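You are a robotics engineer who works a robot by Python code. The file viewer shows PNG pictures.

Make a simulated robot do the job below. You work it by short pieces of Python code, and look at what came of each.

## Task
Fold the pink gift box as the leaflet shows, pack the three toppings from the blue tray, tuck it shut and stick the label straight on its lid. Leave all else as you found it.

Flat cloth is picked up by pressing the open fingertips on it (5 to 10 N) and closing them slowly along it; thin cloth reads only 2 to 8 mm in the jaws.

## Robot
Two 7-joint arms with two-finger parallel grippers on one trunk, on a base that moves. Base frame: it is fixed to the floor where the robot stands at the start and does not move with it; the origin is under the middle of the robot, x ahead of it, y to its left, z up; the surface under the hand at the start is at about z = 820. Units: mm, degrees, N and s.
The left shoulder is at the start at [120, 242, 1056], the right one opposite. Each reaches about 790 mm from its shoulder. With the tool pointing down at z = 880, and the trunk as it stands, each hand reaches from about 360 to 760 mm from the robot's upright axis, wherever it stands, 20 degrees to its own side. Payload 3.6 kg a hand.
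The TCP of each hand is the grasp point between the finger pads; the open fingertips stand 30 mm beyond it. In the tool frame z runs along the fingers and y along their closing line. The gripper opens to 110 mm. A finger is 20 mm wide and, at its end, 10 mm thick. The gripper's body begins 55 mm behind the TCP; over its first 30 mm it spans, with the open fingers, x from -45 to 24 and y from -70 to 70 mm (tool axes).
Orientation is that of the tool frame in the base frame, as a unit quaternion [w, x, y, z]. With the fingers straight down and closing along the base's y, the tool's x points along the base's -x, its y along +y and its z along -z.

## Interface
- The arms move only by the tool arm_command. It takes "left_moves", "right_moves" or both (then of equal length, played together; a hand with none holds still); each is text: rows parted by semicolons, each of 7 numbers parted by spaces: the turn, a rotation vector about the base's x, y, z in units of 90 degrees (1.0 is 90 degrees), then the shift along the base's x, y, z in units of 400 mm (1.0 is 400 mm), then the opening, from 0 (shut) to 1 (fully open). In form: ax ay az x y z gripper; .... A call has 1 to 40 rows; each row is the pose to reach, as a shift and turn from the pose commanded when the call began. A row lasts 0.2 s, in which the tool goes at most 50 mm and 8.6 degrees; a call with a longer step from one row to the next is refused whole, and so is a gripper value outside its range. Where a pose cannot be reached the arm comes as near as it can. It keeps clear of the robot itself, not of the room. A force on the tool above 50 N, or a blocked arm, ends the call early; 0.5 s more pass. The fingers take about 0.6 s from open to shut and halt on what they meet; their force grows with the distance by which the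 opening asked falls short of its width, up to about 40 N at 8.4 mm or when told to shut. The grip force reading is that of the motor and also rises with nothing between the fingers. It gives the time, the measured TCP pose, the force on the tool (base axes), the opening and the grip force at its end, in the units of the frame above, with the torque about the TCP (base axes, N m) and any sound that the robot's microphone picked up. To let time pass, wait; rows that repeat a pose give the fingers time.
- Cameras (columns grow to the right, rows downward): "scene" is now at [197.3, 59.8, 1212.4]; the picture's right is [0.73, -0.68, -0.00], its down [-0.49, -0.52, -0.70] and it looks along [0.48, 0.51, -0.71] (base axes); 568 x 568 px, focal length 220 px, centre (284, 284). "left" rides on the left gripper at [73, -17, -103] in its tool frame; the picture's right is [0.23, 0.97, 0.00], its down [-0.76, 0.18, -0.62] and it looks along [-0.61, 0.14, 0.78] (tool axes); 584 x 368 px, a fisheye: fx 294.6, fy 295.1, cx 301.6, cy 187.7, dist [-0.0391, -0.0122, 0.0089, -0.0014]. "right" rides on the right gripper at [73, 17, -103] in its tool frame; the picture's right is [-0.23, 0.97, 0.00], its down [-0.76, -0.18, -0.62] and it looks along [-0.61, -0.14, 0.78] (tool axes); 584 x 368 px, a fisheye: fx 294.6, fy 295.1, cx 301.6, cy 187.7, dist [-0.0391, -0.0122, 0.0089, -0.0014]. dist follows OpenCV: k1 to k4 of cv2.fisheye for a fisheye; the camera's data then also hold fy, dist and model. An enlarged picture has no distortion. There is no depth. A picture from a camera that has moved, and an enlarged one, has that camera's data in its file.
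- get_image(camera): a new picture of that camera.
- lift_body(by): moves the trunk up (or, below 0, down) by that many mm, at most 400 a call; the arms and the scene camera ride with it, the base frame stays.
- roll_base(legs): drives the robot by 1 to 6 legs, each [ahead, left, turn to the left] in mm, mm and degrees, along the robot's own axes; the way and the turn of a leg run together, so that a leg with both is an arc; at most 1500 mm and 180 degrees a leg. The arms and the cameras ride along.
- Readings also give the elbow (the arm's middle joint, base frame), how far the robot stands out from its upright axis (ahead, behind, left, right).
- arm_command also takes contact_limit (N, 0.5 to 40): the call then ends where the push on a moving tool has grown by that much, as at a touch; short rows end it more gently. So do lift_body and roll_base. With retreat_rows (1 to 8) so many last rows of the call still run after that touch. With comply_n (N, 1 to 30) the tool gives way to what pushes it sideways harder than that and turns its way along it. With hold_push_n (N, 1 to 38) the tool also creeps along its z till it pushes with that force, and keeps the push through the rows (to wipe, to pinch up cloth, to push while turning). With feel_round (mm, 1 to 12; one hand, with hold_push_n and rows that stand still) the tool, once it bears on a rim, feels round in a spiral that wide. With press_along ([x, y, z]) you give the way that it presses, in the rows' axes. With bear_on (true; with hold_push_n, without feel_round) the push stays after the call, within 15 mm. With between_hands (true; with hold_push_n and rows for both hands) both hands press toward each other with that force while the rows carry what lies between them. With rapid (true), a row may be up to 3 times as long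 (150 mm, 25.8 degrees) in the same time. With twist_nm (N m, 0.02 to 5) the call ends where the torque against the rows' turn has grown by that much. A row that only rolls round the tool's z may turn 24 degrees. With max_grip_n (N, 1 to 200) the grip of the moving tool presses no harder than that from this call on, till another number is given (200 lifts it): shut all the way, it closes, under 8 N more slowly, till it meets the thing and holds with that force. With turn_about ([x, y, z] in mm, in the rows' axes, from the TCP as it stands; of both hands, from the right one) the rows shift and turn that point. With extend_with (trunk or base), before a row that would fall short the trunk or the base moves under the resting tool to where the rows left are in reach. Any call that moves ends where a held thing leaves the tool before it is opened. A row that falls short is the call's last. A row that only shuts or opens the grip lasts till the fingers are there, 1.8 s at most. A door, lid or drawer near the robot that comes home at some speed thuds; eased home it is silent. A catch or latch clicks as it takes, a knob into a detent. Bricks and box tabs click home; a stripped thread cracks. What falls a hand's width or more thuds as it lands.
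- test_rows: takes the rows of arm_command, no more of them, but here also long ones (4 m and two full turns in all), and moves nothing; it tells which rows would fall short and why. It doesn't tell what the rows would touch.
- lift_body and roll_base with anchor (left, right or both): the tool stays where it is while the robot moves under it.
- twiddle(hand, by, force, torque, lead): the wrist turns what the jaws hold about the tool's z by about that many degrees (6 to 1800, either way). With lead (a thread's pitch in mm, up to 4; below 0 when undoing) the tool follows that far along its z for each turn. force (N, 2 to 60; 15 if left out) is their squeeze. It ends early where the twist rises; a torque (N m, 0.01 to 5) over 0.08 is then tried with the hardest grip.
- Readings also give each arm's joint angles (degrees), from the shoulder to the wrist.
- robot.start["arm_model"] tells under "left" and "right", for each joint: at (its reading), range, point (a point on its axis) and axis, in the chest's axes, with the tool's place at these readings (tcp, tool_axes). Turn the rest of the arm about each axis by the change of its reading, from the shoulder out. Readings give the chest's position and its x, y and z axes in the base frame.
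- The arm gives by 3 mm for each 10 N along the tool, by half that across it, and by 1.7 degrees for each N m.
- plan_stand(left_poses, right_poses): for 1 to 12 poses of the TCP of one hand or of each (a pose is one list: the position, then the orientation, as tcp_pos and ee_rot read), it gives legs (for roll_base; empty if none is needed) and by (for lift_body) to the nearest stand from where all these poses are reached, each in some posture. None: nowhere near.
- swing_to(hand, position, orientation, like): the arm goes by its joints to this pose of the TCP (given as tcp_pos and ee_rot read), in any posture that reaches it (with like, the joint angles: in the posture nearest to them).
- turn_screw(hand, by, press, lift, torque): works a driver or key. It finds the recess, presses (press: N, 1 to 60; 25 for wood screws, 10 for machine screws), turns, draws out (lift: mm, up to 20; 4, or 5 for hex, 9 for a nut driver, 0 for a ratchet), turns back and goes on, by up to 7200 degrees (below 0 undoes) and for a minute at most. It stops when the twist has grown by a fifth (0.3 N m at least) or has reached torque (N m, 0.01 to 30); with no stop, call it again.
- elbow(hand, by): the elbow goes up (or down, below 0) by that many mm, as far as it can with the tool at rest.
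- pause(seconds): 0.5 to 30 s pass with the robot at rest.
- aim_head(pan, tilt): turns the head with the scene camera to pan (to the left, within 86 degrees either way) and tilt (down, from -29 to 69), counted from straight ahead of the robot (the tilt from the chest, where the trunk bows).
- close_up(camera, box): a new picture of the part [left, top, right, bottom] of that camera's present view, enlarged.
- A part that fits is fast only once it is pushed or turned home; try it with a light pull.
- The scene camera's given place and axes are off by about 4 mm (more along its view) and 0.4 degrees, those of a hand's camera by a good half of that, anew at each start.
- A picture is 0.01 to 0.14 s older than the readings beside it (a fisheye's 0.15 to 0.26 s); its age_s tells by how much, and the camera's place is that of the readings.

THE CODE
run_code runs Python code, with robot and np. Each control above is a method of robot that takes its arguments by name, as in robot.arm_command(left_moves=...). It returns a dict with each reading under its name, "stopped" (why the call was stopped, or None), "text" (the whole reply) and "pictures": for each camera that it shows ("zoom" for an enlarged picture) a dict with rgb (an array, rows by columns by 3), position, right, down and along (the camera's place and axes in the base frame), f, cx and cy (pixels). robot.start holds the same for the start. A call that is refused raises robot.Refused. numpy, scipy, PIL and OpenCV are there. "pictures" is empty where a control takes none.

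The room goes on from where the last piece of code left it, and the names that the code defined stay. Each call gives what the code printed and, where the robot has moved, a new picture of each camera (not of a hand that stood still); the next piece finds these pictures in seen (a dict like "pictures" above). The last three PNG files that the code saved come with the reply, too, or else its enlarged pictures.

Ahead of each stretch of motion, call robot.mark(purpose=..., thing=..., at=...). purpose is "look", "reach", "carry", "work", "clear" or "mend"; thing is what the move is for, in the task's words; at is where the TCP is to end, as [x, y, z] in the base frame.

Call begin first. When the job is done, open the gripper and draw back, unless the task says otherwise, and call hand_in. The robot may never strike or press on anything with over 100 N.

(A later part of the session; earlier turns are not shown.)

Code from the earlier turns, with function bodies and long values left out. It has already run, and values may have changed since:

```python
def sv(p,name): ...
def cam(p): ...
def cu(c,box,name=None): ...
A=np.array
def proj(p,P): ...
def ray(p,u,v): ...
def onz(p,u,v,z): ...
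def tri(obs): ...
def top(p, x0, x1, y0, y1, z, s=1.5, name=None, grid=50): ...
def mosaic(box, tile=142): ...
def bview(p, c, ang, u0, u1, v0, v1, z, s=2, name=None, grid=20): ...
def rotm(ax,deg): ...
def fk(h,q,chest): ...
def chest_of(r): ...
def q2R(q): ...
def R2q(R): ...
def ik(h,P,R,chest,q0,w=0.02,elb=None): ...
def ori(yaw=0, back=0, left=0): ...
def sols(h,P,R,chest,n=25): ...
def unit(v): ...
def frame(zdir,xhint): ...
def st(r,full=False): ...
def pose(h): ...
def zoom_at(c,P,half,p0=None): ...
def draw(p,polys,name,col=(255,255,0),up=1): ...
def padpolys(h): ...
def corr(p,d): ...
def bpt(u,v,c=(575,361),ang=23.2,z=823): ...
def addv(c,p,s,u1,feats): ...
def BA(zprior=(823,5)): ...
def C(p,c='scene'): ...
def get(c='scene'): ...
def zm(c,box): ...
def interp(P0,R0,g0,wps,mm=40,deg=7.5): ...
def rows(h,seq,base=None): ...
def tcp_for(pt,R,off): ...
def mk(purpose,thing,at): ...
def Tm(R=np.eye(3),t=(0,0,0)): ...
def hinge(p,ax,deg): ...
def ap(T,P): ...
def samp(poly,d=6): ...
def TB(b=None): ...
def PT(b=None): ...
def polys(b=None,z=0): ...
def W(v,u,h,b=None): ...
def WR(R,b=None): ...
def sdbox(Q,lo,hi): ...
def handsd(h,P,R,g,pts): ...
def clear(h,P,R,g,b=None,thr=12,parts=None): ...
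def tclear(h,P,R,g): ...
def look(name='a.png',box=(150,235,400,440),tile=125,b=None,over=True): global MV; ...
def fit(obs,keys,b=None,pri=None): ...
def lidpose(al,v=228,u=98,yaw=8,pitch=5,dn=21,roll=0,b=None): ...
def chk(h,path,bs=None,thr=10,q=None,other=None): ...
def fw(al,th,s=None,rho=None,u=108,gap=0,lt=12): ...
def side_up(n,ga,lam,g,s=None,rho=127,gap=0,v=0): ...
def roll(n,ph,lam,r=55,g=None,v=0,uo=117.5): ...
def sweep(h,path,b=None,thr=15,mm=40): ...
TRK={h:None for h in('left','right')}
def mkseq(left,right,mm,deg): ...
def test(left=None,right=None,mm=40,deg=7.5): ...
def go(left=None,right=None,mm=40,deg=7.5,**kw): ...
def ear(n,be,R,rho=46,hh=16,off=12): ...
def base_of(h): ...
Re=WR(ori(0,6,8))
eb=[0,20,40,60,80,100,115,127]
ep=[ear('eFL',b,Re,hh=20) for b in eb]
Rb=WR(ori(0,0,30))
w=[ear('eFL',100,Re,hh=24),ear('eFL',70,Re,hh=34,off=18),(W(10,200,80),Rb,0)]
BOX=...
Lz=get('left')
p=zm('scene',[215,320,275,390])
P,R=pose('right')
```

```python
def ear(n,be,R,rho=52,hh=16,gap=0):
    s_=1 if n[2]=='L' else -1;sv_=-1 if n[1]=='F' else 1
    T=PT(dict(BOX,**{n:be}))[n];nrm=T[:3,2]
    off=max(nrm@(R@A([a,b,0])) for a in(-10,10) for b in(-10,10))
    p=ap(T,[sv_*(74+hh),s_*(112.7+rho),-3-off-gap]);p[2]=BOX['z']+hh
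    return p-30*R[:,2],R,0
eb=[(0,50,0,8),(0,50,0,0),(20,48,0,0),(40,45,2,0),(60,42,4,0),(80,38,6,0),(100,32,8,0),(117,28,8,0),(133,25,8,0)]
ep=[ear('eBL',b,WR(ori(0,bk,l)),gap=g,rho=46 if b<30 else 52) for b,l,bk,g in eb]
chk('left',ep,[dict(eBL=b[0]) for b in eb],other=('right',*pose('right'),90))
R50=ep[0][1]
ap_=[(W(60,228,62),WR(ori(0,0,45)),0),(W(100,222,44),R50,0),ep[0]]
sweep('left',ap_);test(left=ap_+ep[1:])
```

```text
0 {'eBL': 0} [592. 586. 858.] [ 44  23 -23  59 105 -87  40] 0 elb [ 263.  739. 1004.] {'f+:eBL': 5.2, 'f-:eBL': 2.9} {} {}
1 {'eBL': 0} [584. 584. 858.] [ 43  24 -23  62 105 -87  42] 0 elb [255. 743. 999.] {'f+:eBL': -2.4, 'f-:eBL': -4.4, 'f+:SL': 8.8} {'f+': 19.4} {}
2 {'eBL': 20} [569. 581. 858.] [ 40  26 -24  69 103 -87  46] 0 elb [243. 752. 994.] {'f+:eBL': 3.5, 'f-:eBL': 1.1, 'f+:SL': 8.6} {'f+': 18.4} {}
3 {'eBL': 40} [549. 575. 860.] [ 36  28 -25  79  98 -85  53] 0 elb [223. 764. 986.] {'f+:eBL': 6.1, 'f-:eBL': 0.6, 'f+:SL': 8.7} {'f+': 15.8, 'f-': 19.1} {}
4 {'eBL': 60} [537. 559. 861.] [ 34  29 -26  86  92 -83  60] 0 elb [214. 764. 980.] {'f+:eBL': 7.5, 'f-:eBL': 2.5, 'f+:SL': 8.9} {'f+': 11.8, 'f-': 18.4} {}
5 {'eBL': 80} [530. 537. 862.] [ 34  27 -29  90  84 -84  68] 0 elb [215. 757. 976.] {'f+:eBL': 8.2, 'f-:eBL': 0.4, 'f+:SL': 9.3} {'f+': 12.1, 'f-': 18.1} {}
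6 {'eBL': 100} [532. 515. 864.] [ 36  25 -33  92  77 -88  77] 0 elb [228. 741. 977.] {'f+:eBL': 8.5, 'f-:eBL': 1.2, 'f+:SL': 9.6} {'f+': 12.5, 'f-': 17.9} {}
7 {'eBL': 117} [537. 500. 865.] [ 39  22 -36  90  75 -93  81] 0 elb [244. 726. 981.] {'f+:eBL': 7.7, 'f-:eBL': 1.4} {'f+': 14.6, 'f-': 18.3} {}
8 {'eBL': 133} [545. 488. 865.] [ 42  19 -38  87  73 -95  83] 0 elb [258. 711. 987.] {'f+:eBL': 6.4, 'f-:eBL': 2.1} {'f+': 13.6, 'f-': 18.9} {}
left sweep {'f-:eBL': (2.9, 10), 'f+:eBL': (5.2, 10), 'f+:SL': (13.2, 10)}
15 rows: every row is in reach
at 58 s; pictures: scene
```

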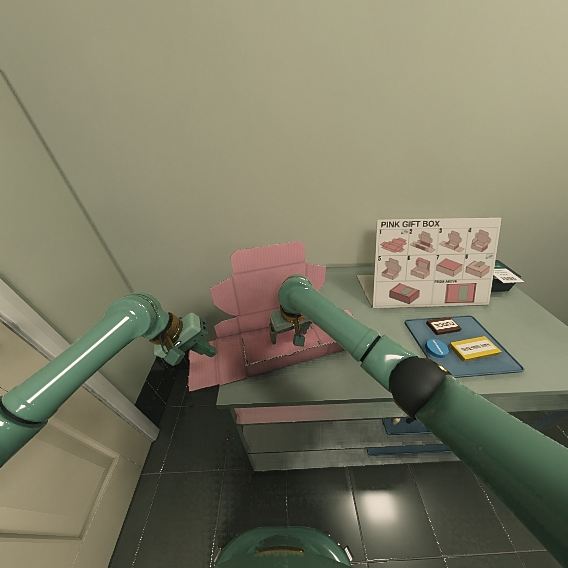

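```python
P,R=pose('right');mk('work','pink gift box',P)
r=go(right=[(P,R,90,2)],hold_push_n=30,press_along=[0,0,-1],bear_on=True)
mk('reach','pink gift box left back ear',ep[0][0])
r=go(left=ap_)
mk('work','pink gift box left back ear',ep[-1][0])
r=go(left=ep[2:],mm=12)
look(box=(150,200,400,450),b=dict(BOX,eBL=132));
draw(get('left'),polys(dict(BOX,eBL=132)),'b.png',up=2)
```

```text
time_s: 58.3 | left_tcp_pos: [477.7, 576.1, 902.0] | left_force: [-0.1, 0.5, 1.1] | left_mean force: [0.17, 0.3, -0.41] | left_opening: 0.3 | right_tcp_pos: [567.1, 361.0, 853.0] | right_force: [3.8, -4.6, 30.0] | right_mean force: [3.09, -4.31, 27.05] | right_still pressing with: 30 | right_opening: 89.7 | right_gripper_force: 0.0 | right_joint angles: [57.7, 1.0, -53.3, 61.4, 67.5, -103.9, 56.0]
    right off [ 0.   0.  -0.1] 0.2
time_s: 60.8 | left_tcp_pos: [590.3, 587.6, 857.1] | left_force: [-0.1, 0.7, 0.3] | left_opening: 0.3 | left_gripper_force: 31.3 | left_joint angles: [45.2, 24.6, -25.5, 58.4, 107.1, -85.9, 39.5] | right_tcp_pos: [567.1, 361.0, 853.0] | right_force: [1.6, -5.9, 29.9] | right_still pressing with: 30 | right_opening: 89.7
    left off [-1.2  1.7 -0.6] 0.4
time_s: 64.0 | left_tcp_pos: [545.9, 486.8, 863.9] | left_force: [-1.2, 1.9, 0.6] | left_opening: 0.3 | left_gripper_force: 31.1 | left_joint angles: [44.5, 20.8, -42.2, 86.2, 74.7, -92.7, 84.0] | right_tcp_pos: [567.1, 361.1, 853.0] | right_force: [3.0, -4.7, 29.6] | right_still pressing with: 30 | right_opening: 89.7
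    left off [ 0.5 -0.7 -1.4] 0.2
at 64 s; pictures: scene, left, a.png, b.png
```

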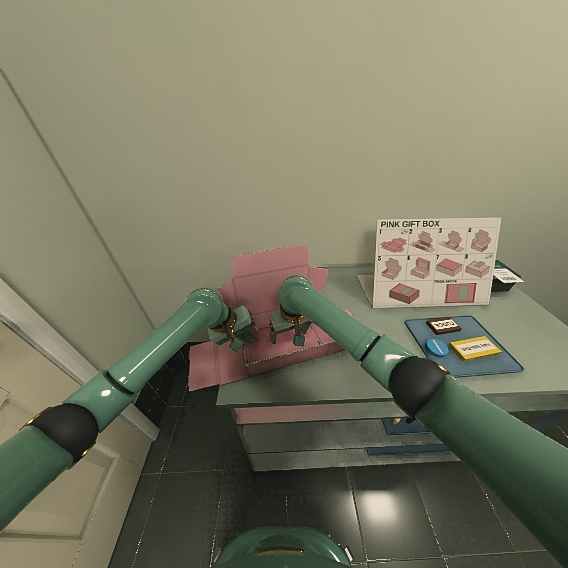

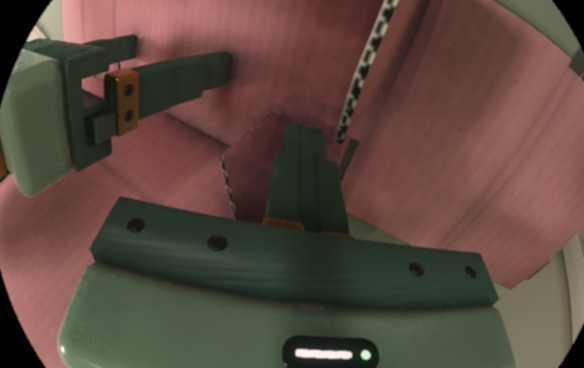

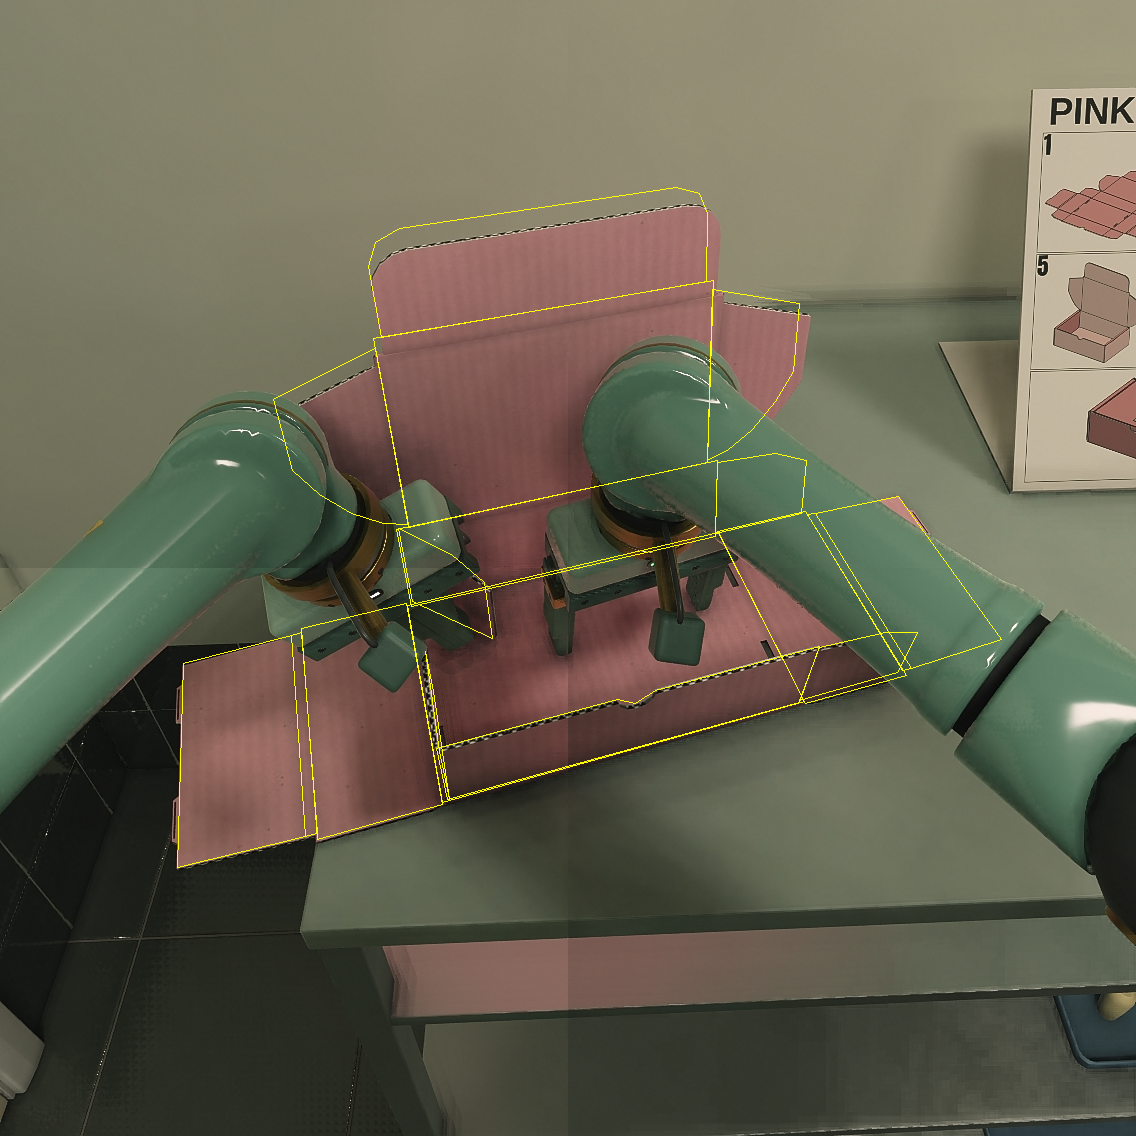

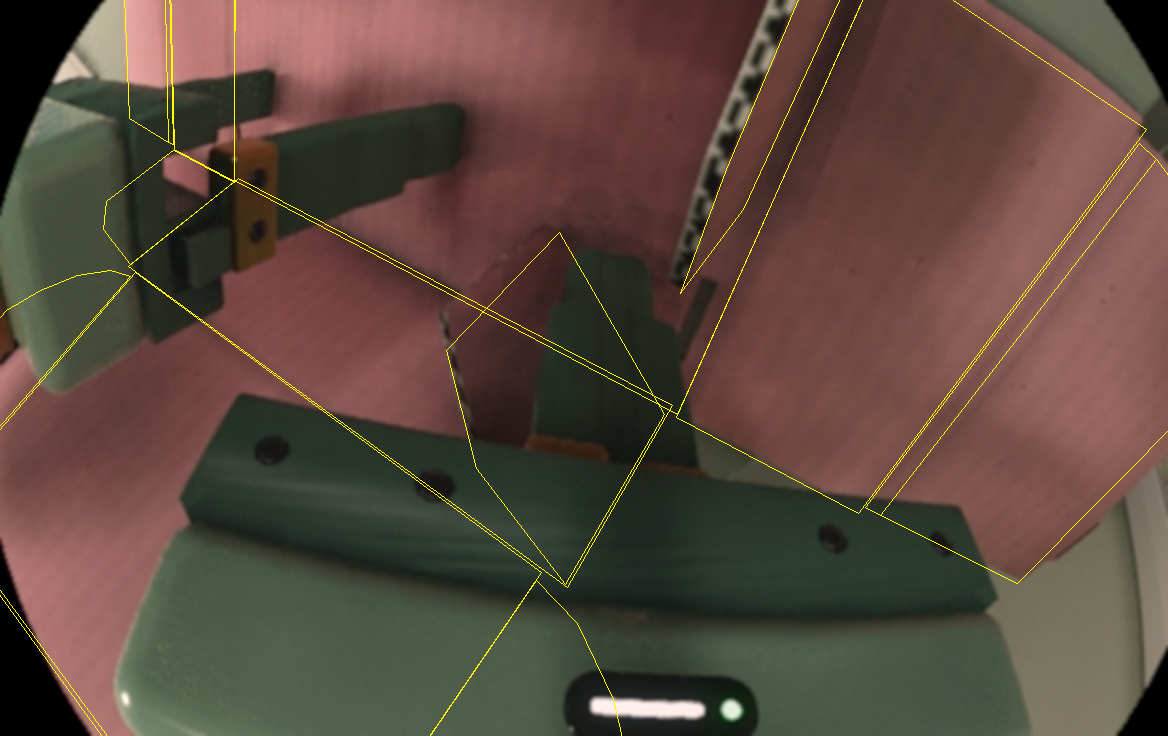

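```python
s0=side_up('L',0,45,70,s=-14,gap=8)
w=[ear('eBL',110,WR(ori(0,8,28)),hh=18),ear('eBL',80,WR(ori(0,6,32)),hh=22,gap=3),(W(15,215,70),WR(ori(0,0,40)),30),(s0[0]+[0,-8,28],s0[1],70),s0]
sweep('left',w[1:],dict(BOX,eBL=85))
mk('reach','pink gift box left side wall',s0[0])
r=go(left=w,mm=32)
look(box=(150,200,400,450),b=dict(BOX,eBL=87,B=86));
draw(get('left'),polys(dict(BOX,eBL=87,B=86)),'b.png',up=2)
```

```text
left sweep {'f+:base': (11.6, 0), 'f+:eBL': (-6.1, 0), 'f-:eBL': (-8.3, 0), 'f+:SL': (11.9, 0), 'T:f+': (14.6, 0), 'f+:IL': (7.1, 9)}
time_s: 66.9 | left_tcp_pos: [457.5, 702.4, 819.8] | left_force: [0.2, -0.7, -0.1] | left_opening: 70.3 | left_gripper_force: 0.0 | left_joint angles: [17.7, 44.9, -15.9, 83.0, 113.9, -83.6, 36.6] | right_tcp_pos: [567.0, 361.1, 853.0] | right_force: [3.5, -4.6, 29.8] | right_still pressing with: 30 | right_opening: 89.7
    left off [ 0.9 -2.4  1.1] 0.1
at 67 s; pictures: scene, left, a.png, b.png
```

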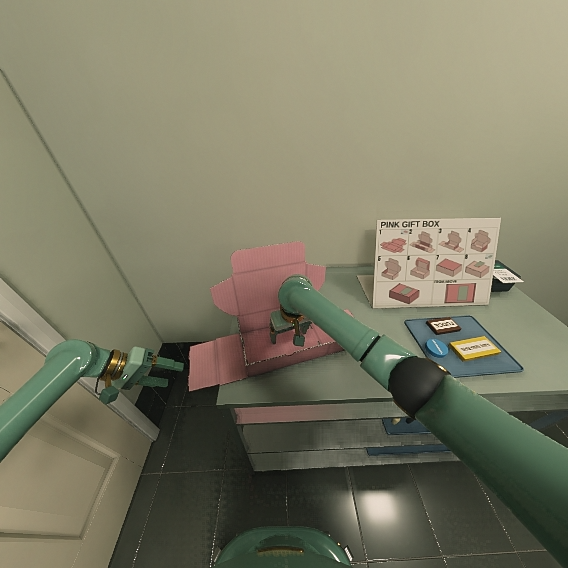

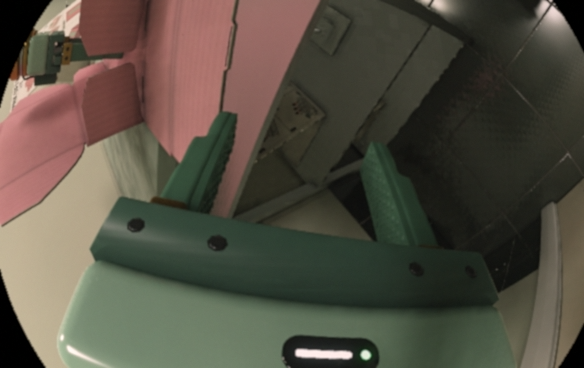

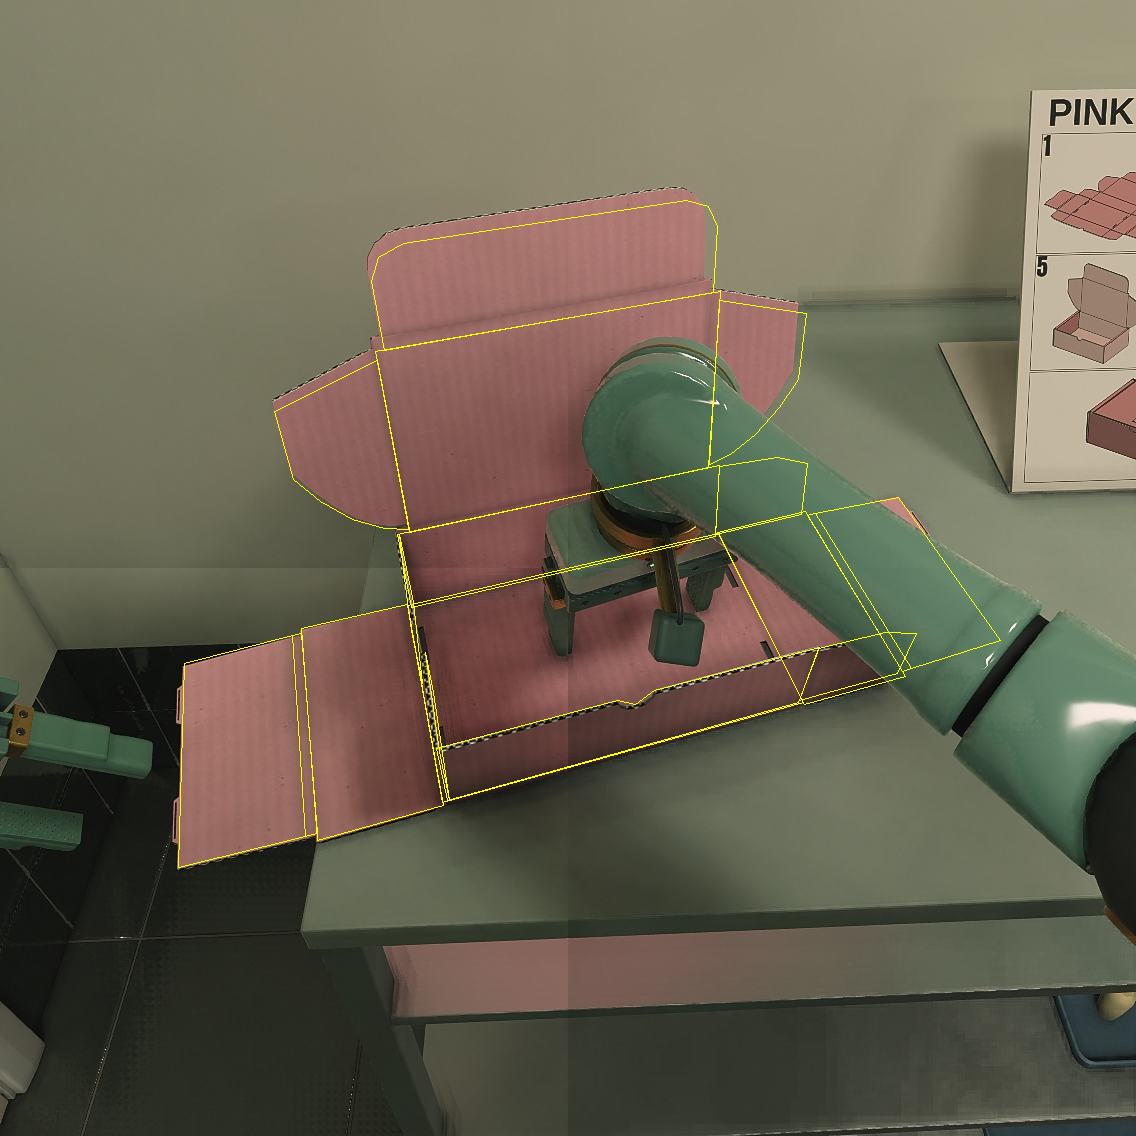

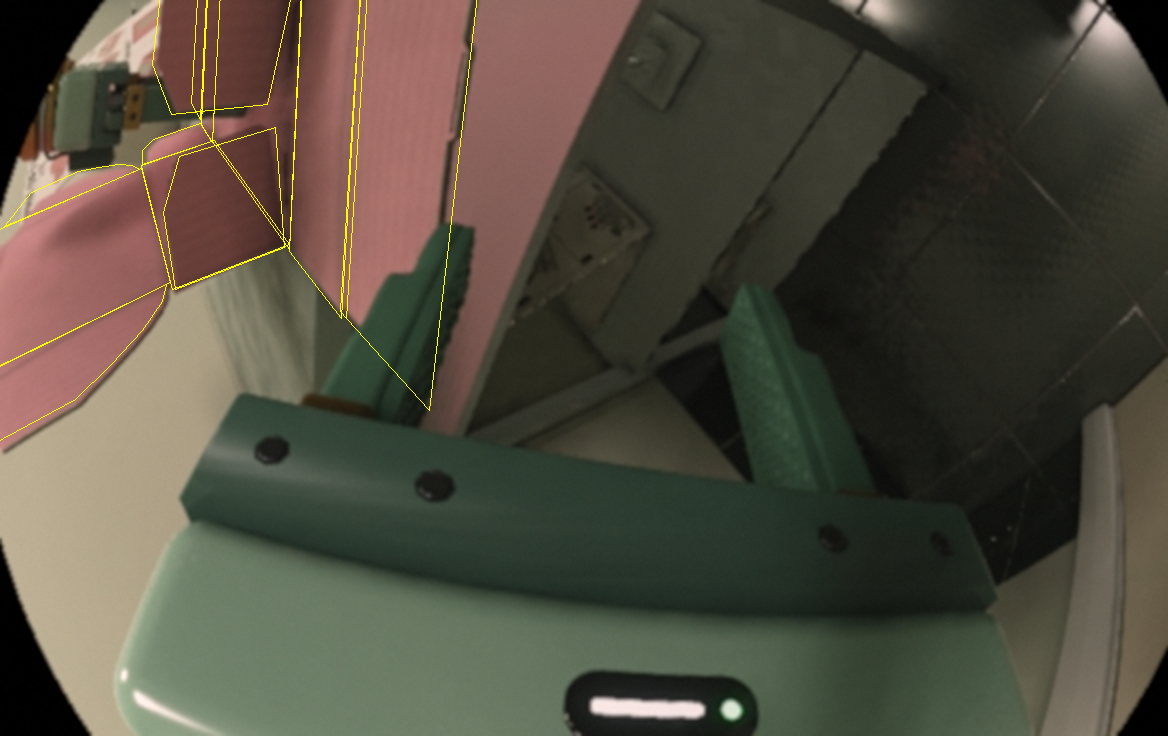

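```python
BOX.update(eBL=88)
up=[(0,45,dict(s=20,gap=2)),(12,45,dict(s=20)),(28,45,dict(s=19)),(44,44,dict(rho=129)),(60,40,dict(rho=128)),(75,35,dict(rho=128)),(90,30,dict(rho=128))]
sp=[side_up('L',ga,l,70,**k) for ga,l,k in up]
chk('left',sp,[dict(SL=u[0]) for u in up],other=('right',*pose('right'),90))
ro=[(20,29,52,70),(40,28,53,70),(58,28,55,70),(72,28,55,None),(90,28,55,None),(105,25,55,None),(120,21,55,None),(135,16,54,None),(150,11,53,None),(162,7,52,None),(172,3,52,None),(180,0,52,None)]
rp=[roll('L',ph,l,r,g) for ph,l,r,g in ro]
print([round(w[2],1) for w in rp])
chk('left',rp,[dict(SL=90,TL=u[0]/2,IL=u[0]/2) for u in ro],other=('right',*pose('right'),90))
test(left=sp+rp,mm=25)
```

```text
0 {'SL': 0} [465. 676. 795.] [ 19  40 -18  79 110 -81  35] 0 elb [144. 820. 986.] {'f-:IL': 1.1} {} {}
1 {'SL': 12} [466. 671. 825.] [ 20  43 -18  85 111 -82  41] 0 elb [143. 831. 996.] {'f-:IL': -0.1} {} {}
2 {'SL': 28} [470. 659. 865.] [ 22  45 -19  92 111 -83  49] 0 elb [ 148.  842. 1008.] {'f-:IL': 0.1} {} {}
3 {'SL': 44} [476. 637. 900.] [ 26  46 -22  97 110 -85  58] 0 elb [ 162.  844. 1017.] {'f-:IL': -0.4} {} {}
4 {'SL': 60} [484. 610. 925.] [ 33  45 -27 101 107 -89  69] 0 elb [ 187.  839. 1024.] {'f-:IL': 0.9} {} {}
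5 {'SL': 75} [493. 581. 943.] [ 40  42 -33 102 104 -95  80] 0 elb [ 218.  825. 1032.] {'f-:IL': 1.2} {} {}
6 {'SL': 90} [502. 549. 952.] [  48   38  -39  101  102 -101   90] 0 elb [ 249.  802. 1039.] {'f-:IL': 1.2} {} {}
[70, 70, 70, np.float64(65.3), np.float64(69.8), np.float64(67.0), np.float64(60.0), np.float64(49.2), np.float64(36.8), np.float64(26.2), np.float64(17.3), np.float64(10.1)]
0 {'SL': 90, 'TL': 10.0, 'IL': 10.0} [507. 531. 953.] [  48   33  -39  100  100 -105   93] 0 elb [ 259.  782. 1031.] {'f-:IL': 1.2} {} {}
1 {'SL': 90, 'TL': 20.0, 'IL': 20.0} [512. 513. 946.] [  49   30  -40   98   98 -105   94] 0 elb [ 268.  767. 1028.] {'f-:IL': 0.5} {} {}
2 {'SL': 90, 'TL': 29.0, 'IL': 29.0} [516. 500. 934.] [  49   28  -41   96   95 -104   93] 0 elb [ 270.  755. 1022.] {'f-:IL': 0.3} {} {}
3 {'SL': 90, 'TL': 36.0, 'IL': 36.0} [521. 483. 927.] [  49   25  -42   93   93 -103   92] 0 elb [ 276.  740. 1019.] {'f+:eFL': 6.8, 'f+:eBL': 2.8, 'f+:SL': 1.0, 'f+:TL': 3.6, 'f+:IL': 9.4, 'f-:IL': 0.5} {} {'body:IL': 9.2}
4 {'SL': 90, 'TL': 45.0, 'IL': 45.0} [521. 481. 909.] [  48   24  -42   92   90 -100   89] 0 elb [ 271.  736. 1011.] {'f+:eFL': 5.8, 'f+:eBL': 1.3, 'f+:SL': 1.8, 'f-:IL': 0.5} {} {}
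5 {'SL': 90, 'TL': 52.5, 'IL': 52.5} [522. 480. 897.] [  48   23  -44   90   89 -102   90] 0 elb [ 274.  730. 1012.] {'f+:eFL': 5.8, 'f+:eBL': 1.1, 'f+:SL': 1.1, 'f-:IL': 0.5} {} {}
6 {'SL': 90, 'TL': 60.0, 'IL': 60.0} [522. 481. 887.] [  49   22  -46   88   88 -104   92] 0 elb [ 279.  723. 1014.] {'f+:eFL': 5.8, 'f+:eBL': 1.0, 'f+:SL': 1.5, 'f-:IL': 0.5} {} {}
7 {'SL': 90, 'TL': 67.5, 'IL': 67.5} [521. 483. 880.] [  51   21  -49   86   88 -108   95] 0 elb [ 287.  716. 1019.] {'f+:eFL': 5.8, 'f+:eBL': 1.1, 'f+:SL': 0.7, 'f-:IL': 0.2} {} {}
8 {'SL': 90, 'TL': 75.0, 'IL': 75.0} [520. 486. 875.] [  53   20  -51   84   88 -112   99] 0 elb [ 294.  709. 1024.] {'f+:eFL': 5.8, 'f+:eBL': 1.0, 'f+:SL': 1.1, 'f-:IL': 0.5} {} {}
9 {'SL': 90, 'TL': 81.0, 'IL': 81.0} [519. 488. 873.] [  55   19  -53   82   89 -116  101] 0 elb [ 299.  703. 1029.] {'f+:eFL': 5.8, 'f+:eBL': 1.1, 'f+:SL': 1.0, 'f+:TL': 6.8, 'f-:IL': 0.9} {} {}
10 {'SL': 90, 'TL': 86.0, 'IL': 86.0} [519. 491. 871.] [  56   17  -55   80   90 -119  104] 0 elb [ 305.  697. 1033.] {'f+:eFL': 5.8, 'f-:eFL': 6.6, 'f+:eBL': 1.1, 'f+:SL': 0.8, 'f+:TL': 3.3, 'f-:TL': 4.7, 'f+:IL': 9.8, 'f-:IL': 0.5} {} {}
11 {'SL': 90, 'TL': 90.0, 'IL': 90.0} [518. 493. 870.] [  57   17  -57   79   91 -122  106] 0 elb [ 309.  692. 1037.] {'f+:eFL': 5.7, 'f-:eFL': 1.5, 'f+:eBL': 1.0, 'f-:eBL': 6.2, 'f+:SL': 0.6, 'f-:SL': 6.7, 'f+:TL': 0.6, 'f-:TL': 0.2, 'f+:IL': 7.1, 'f-:IL': 0.2} {} {}
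26 rows: every row is in reach
at 67 s; pictures: scene
```

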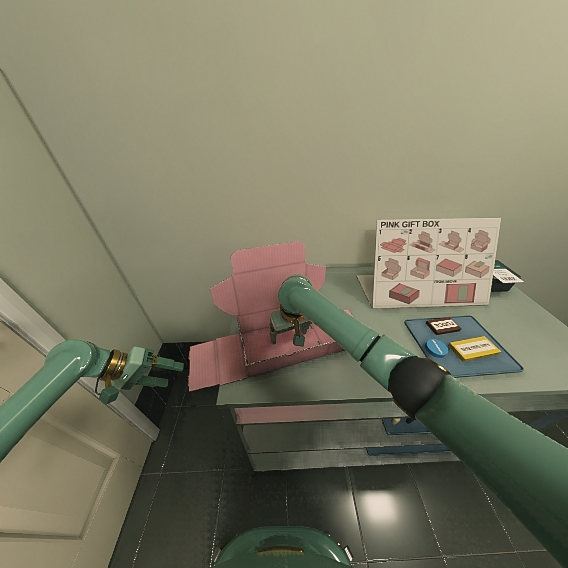

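```python
mk('work','pink gift box left side wall',sp[-1][0])
r=go(left=sp,mm=20)
look(box=(150,200,400,450),b=dict(BOX,SL=90));
draw(get('left'),polys(dict(BOX,SL=90)),'b.png',up=2)
```

```text
time_s: 70.6 | left_tcp_pos: [503.6, 550.4, 952.6] | left_force: [-0.9, 0.2, -0.6] | left_opening: 70.2 | left_gripper_force: 0.0 | left_joint angles: [48.4, 38.3, -40.2, 101.4, 102.1, -100.1, 89.8] | right_tcp_pos: [567.0, 361.2, 853.0] | right_force: [2.7, -4.9, 29.3] | right_still pressing with: 30 | right_opening: 89.7
    left off [1.7 1.6 0.1] 0.3
at 71 s; pictures: scene, left, a.png, b.png
```

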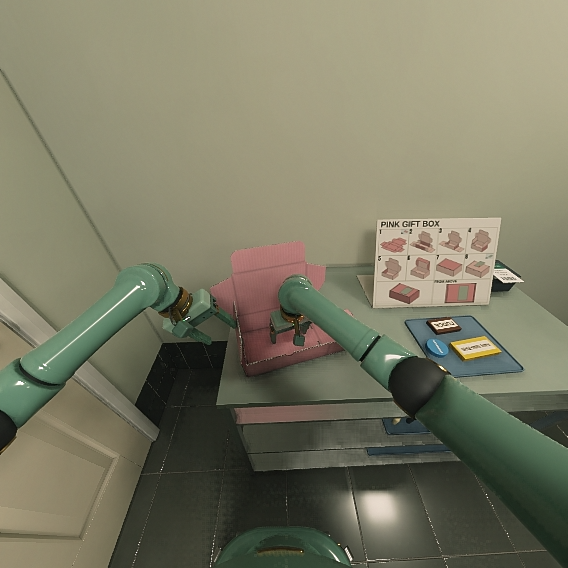

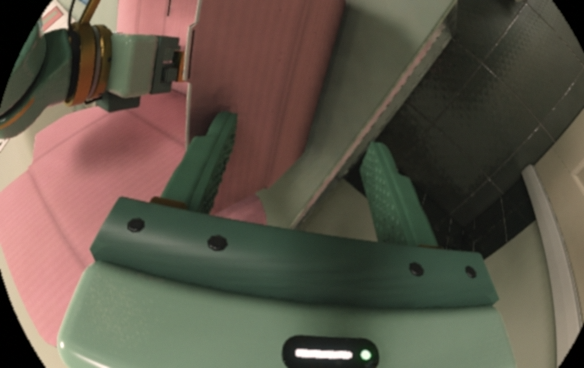

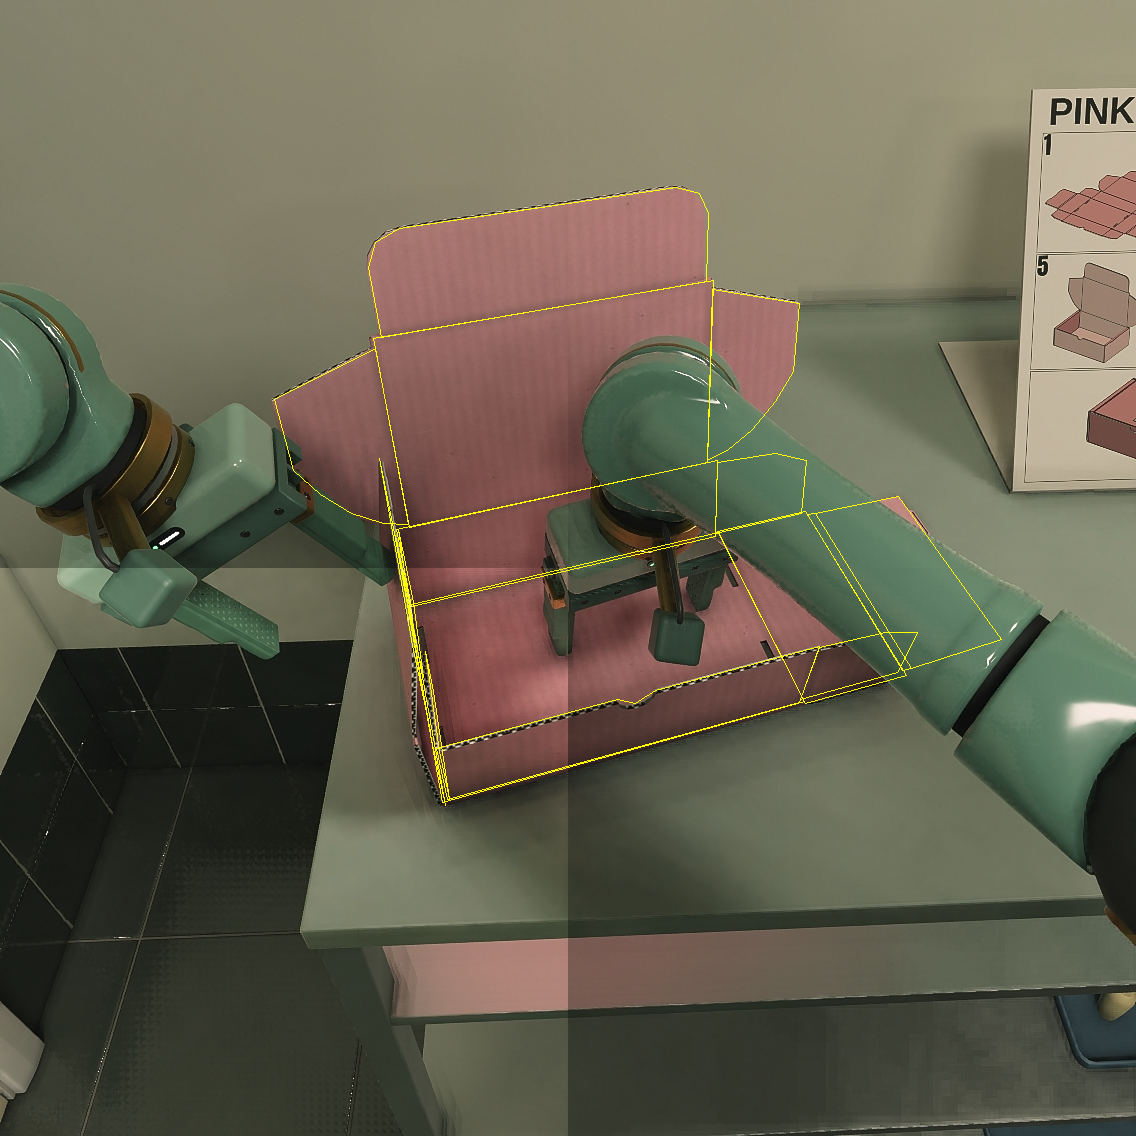

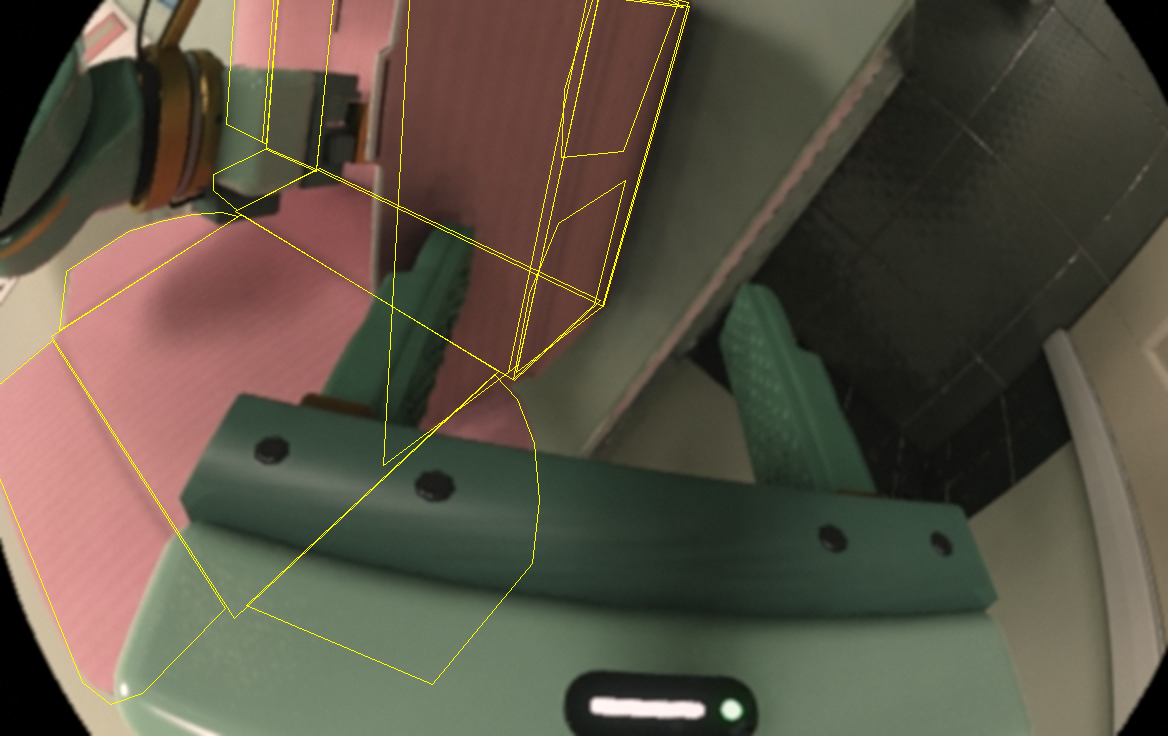

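```python
mk('work','pink gift box left side wall',rp[2][0])
r=go(left=rp[:3],mm=12)
bb=dict(BOX,SL=90,TL=29,IL=29)
p=zm('scene',[205,300,295,390]);sv(p,'c.png');draw(p,polys(bb,z=-1.4),'a.png',up=2)
draw(get('left'),polys(bb),'b.png',up=2)
```

```text
time_s: 72.2 | left_tcp_pos: [517.7, 500.6, 931.8] | left_force: [-0.2, 1.8, 0.8] | left_opening: 70.1 | left_gripper_force: 0.0 | left_joint angles: [50.4, 29.5, -44.1, 95.4, 95.6, -100.1, 91.7] | right_tcp_pos: [567.0, 361.2, 853.0] | right_force: [2.6, -5.0, 29.7] | right_still pressing with: 30 | right_opening: 89.7
    left off [ 1.7  0.4 -2.2] 0.4
at 72 s; pictures: scene, left, c.png, a.png, b.png
```

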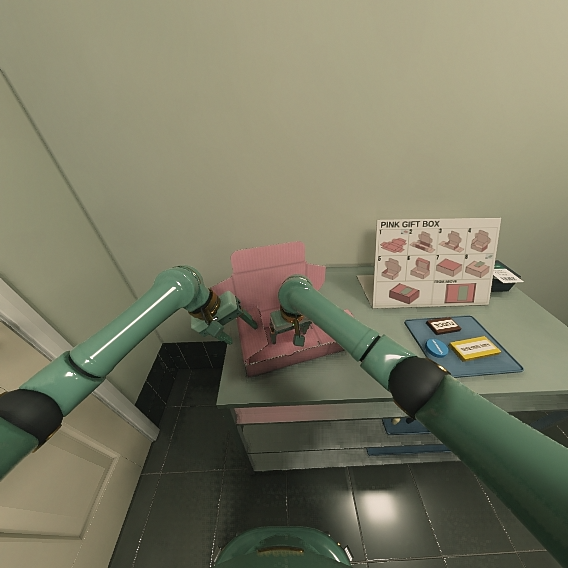

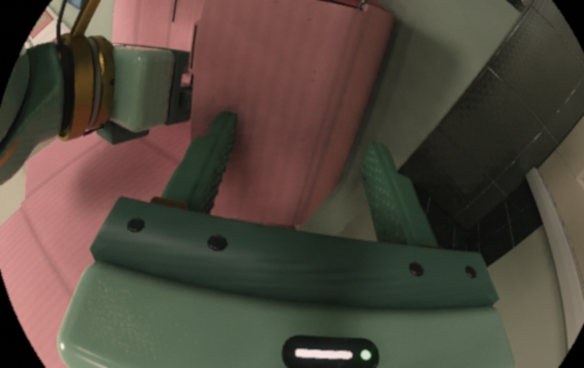

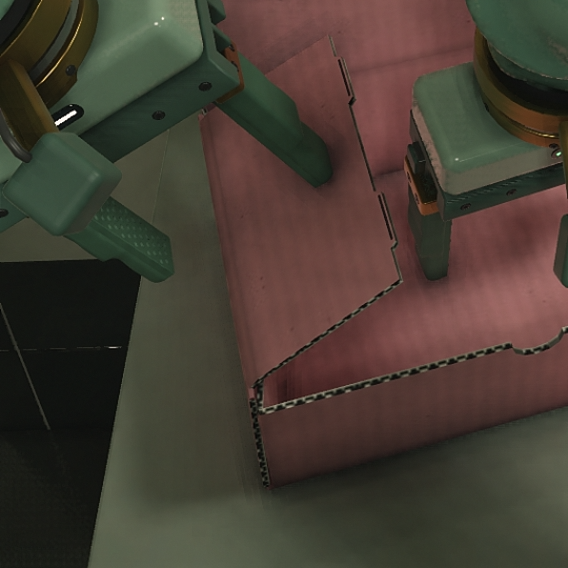

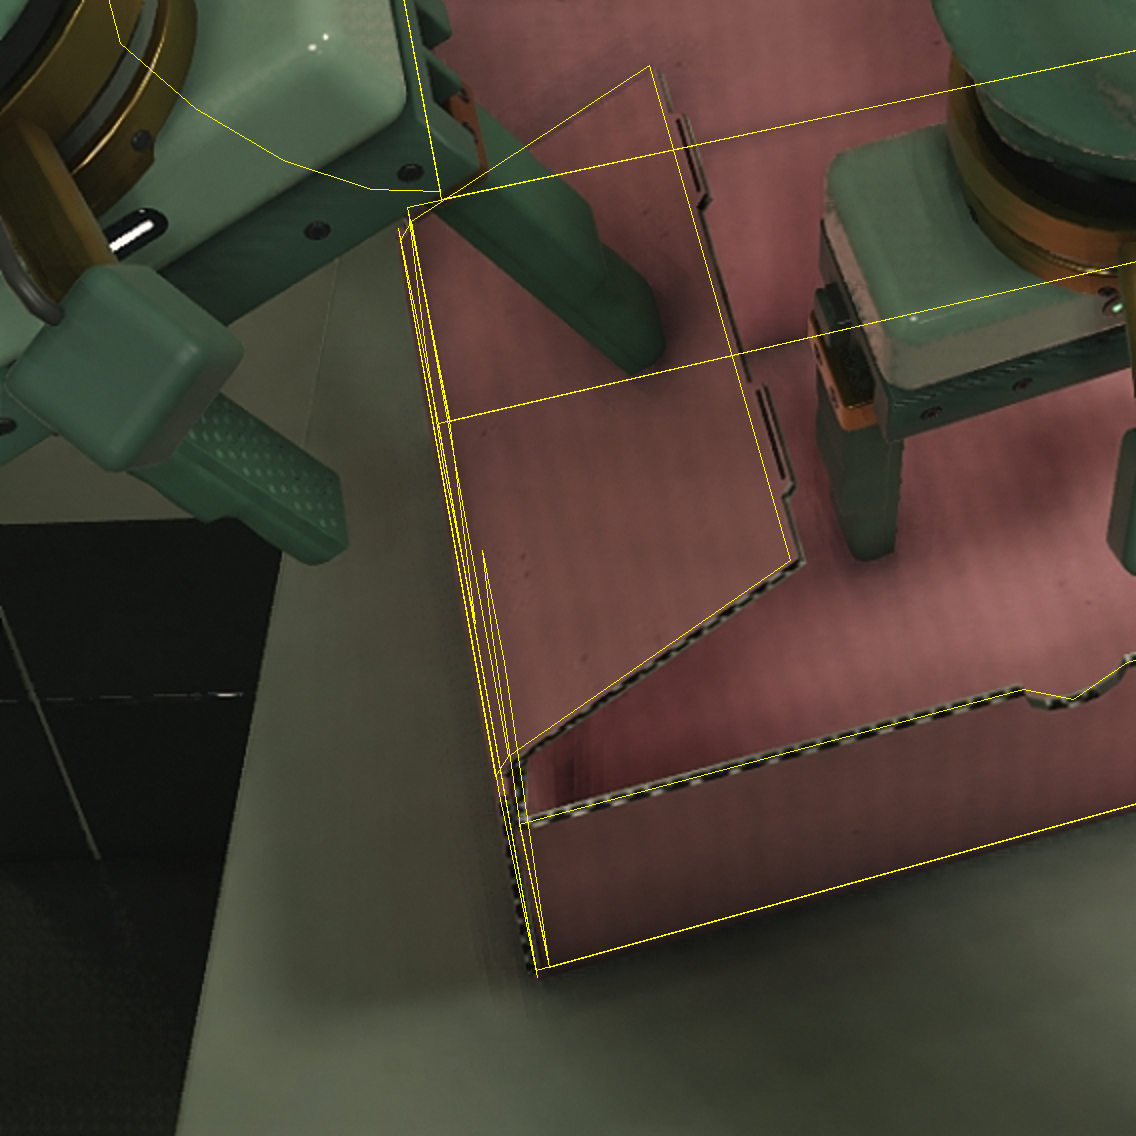

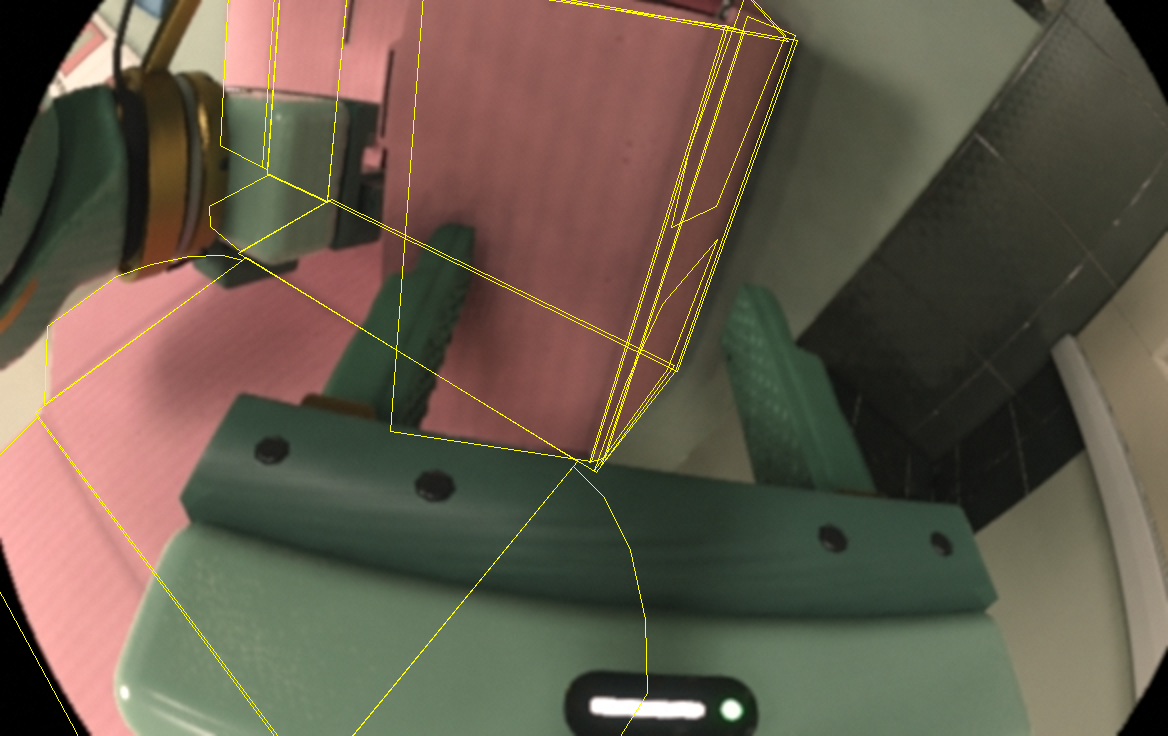

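```python
rq=[roll('L',72,28,55,70),roll('L',90,28,55,70),roll('L',106,25,55,66),roll('L',120,21,55),roll('L',135,16,54)]
mk('work','pink gift box left side wall',rq[-1][0])
r=go(left=rq,mm=8)
bb=dict(BOX,SL=90,TL=67,IL=68)
p=zm('scene',[205,300,295,390]);sv(p,'c.png');draw(p,polys(bb,z=-1.4),'a.png',up=2)
draw(get('left'),polys(bb),'b.png',up=2)
```

```text
time_s: 74.8 | left_tcp_pos: [525.9, 484.7, 890.4] | left_force: [-0.8, 1.9, 0.1] | left_opening: 50.1 | left_gripper_force: 1.6 | left_joint angles: [51.9, 24.1, -49.2, 87.7, 90.3, -101.3, 92.2] | right_tcp_pos: [569.5, 360.6, 855.2] | right_force: [0.8, -1.3, 4.0] | right_opening: 89.8 | stops so far: 1, the hardest at 87 N | stopped in row 11 (right hand): the force on the tool passed its limit at 87 N (the readings are from after the stop); the commanded pose is now the measured one
    left off [ 4.8  2.1 10.4] 5.5
at 75 s; hardest force stop 87 N; pictures: scene, left, c.png, a.png, b.png
```

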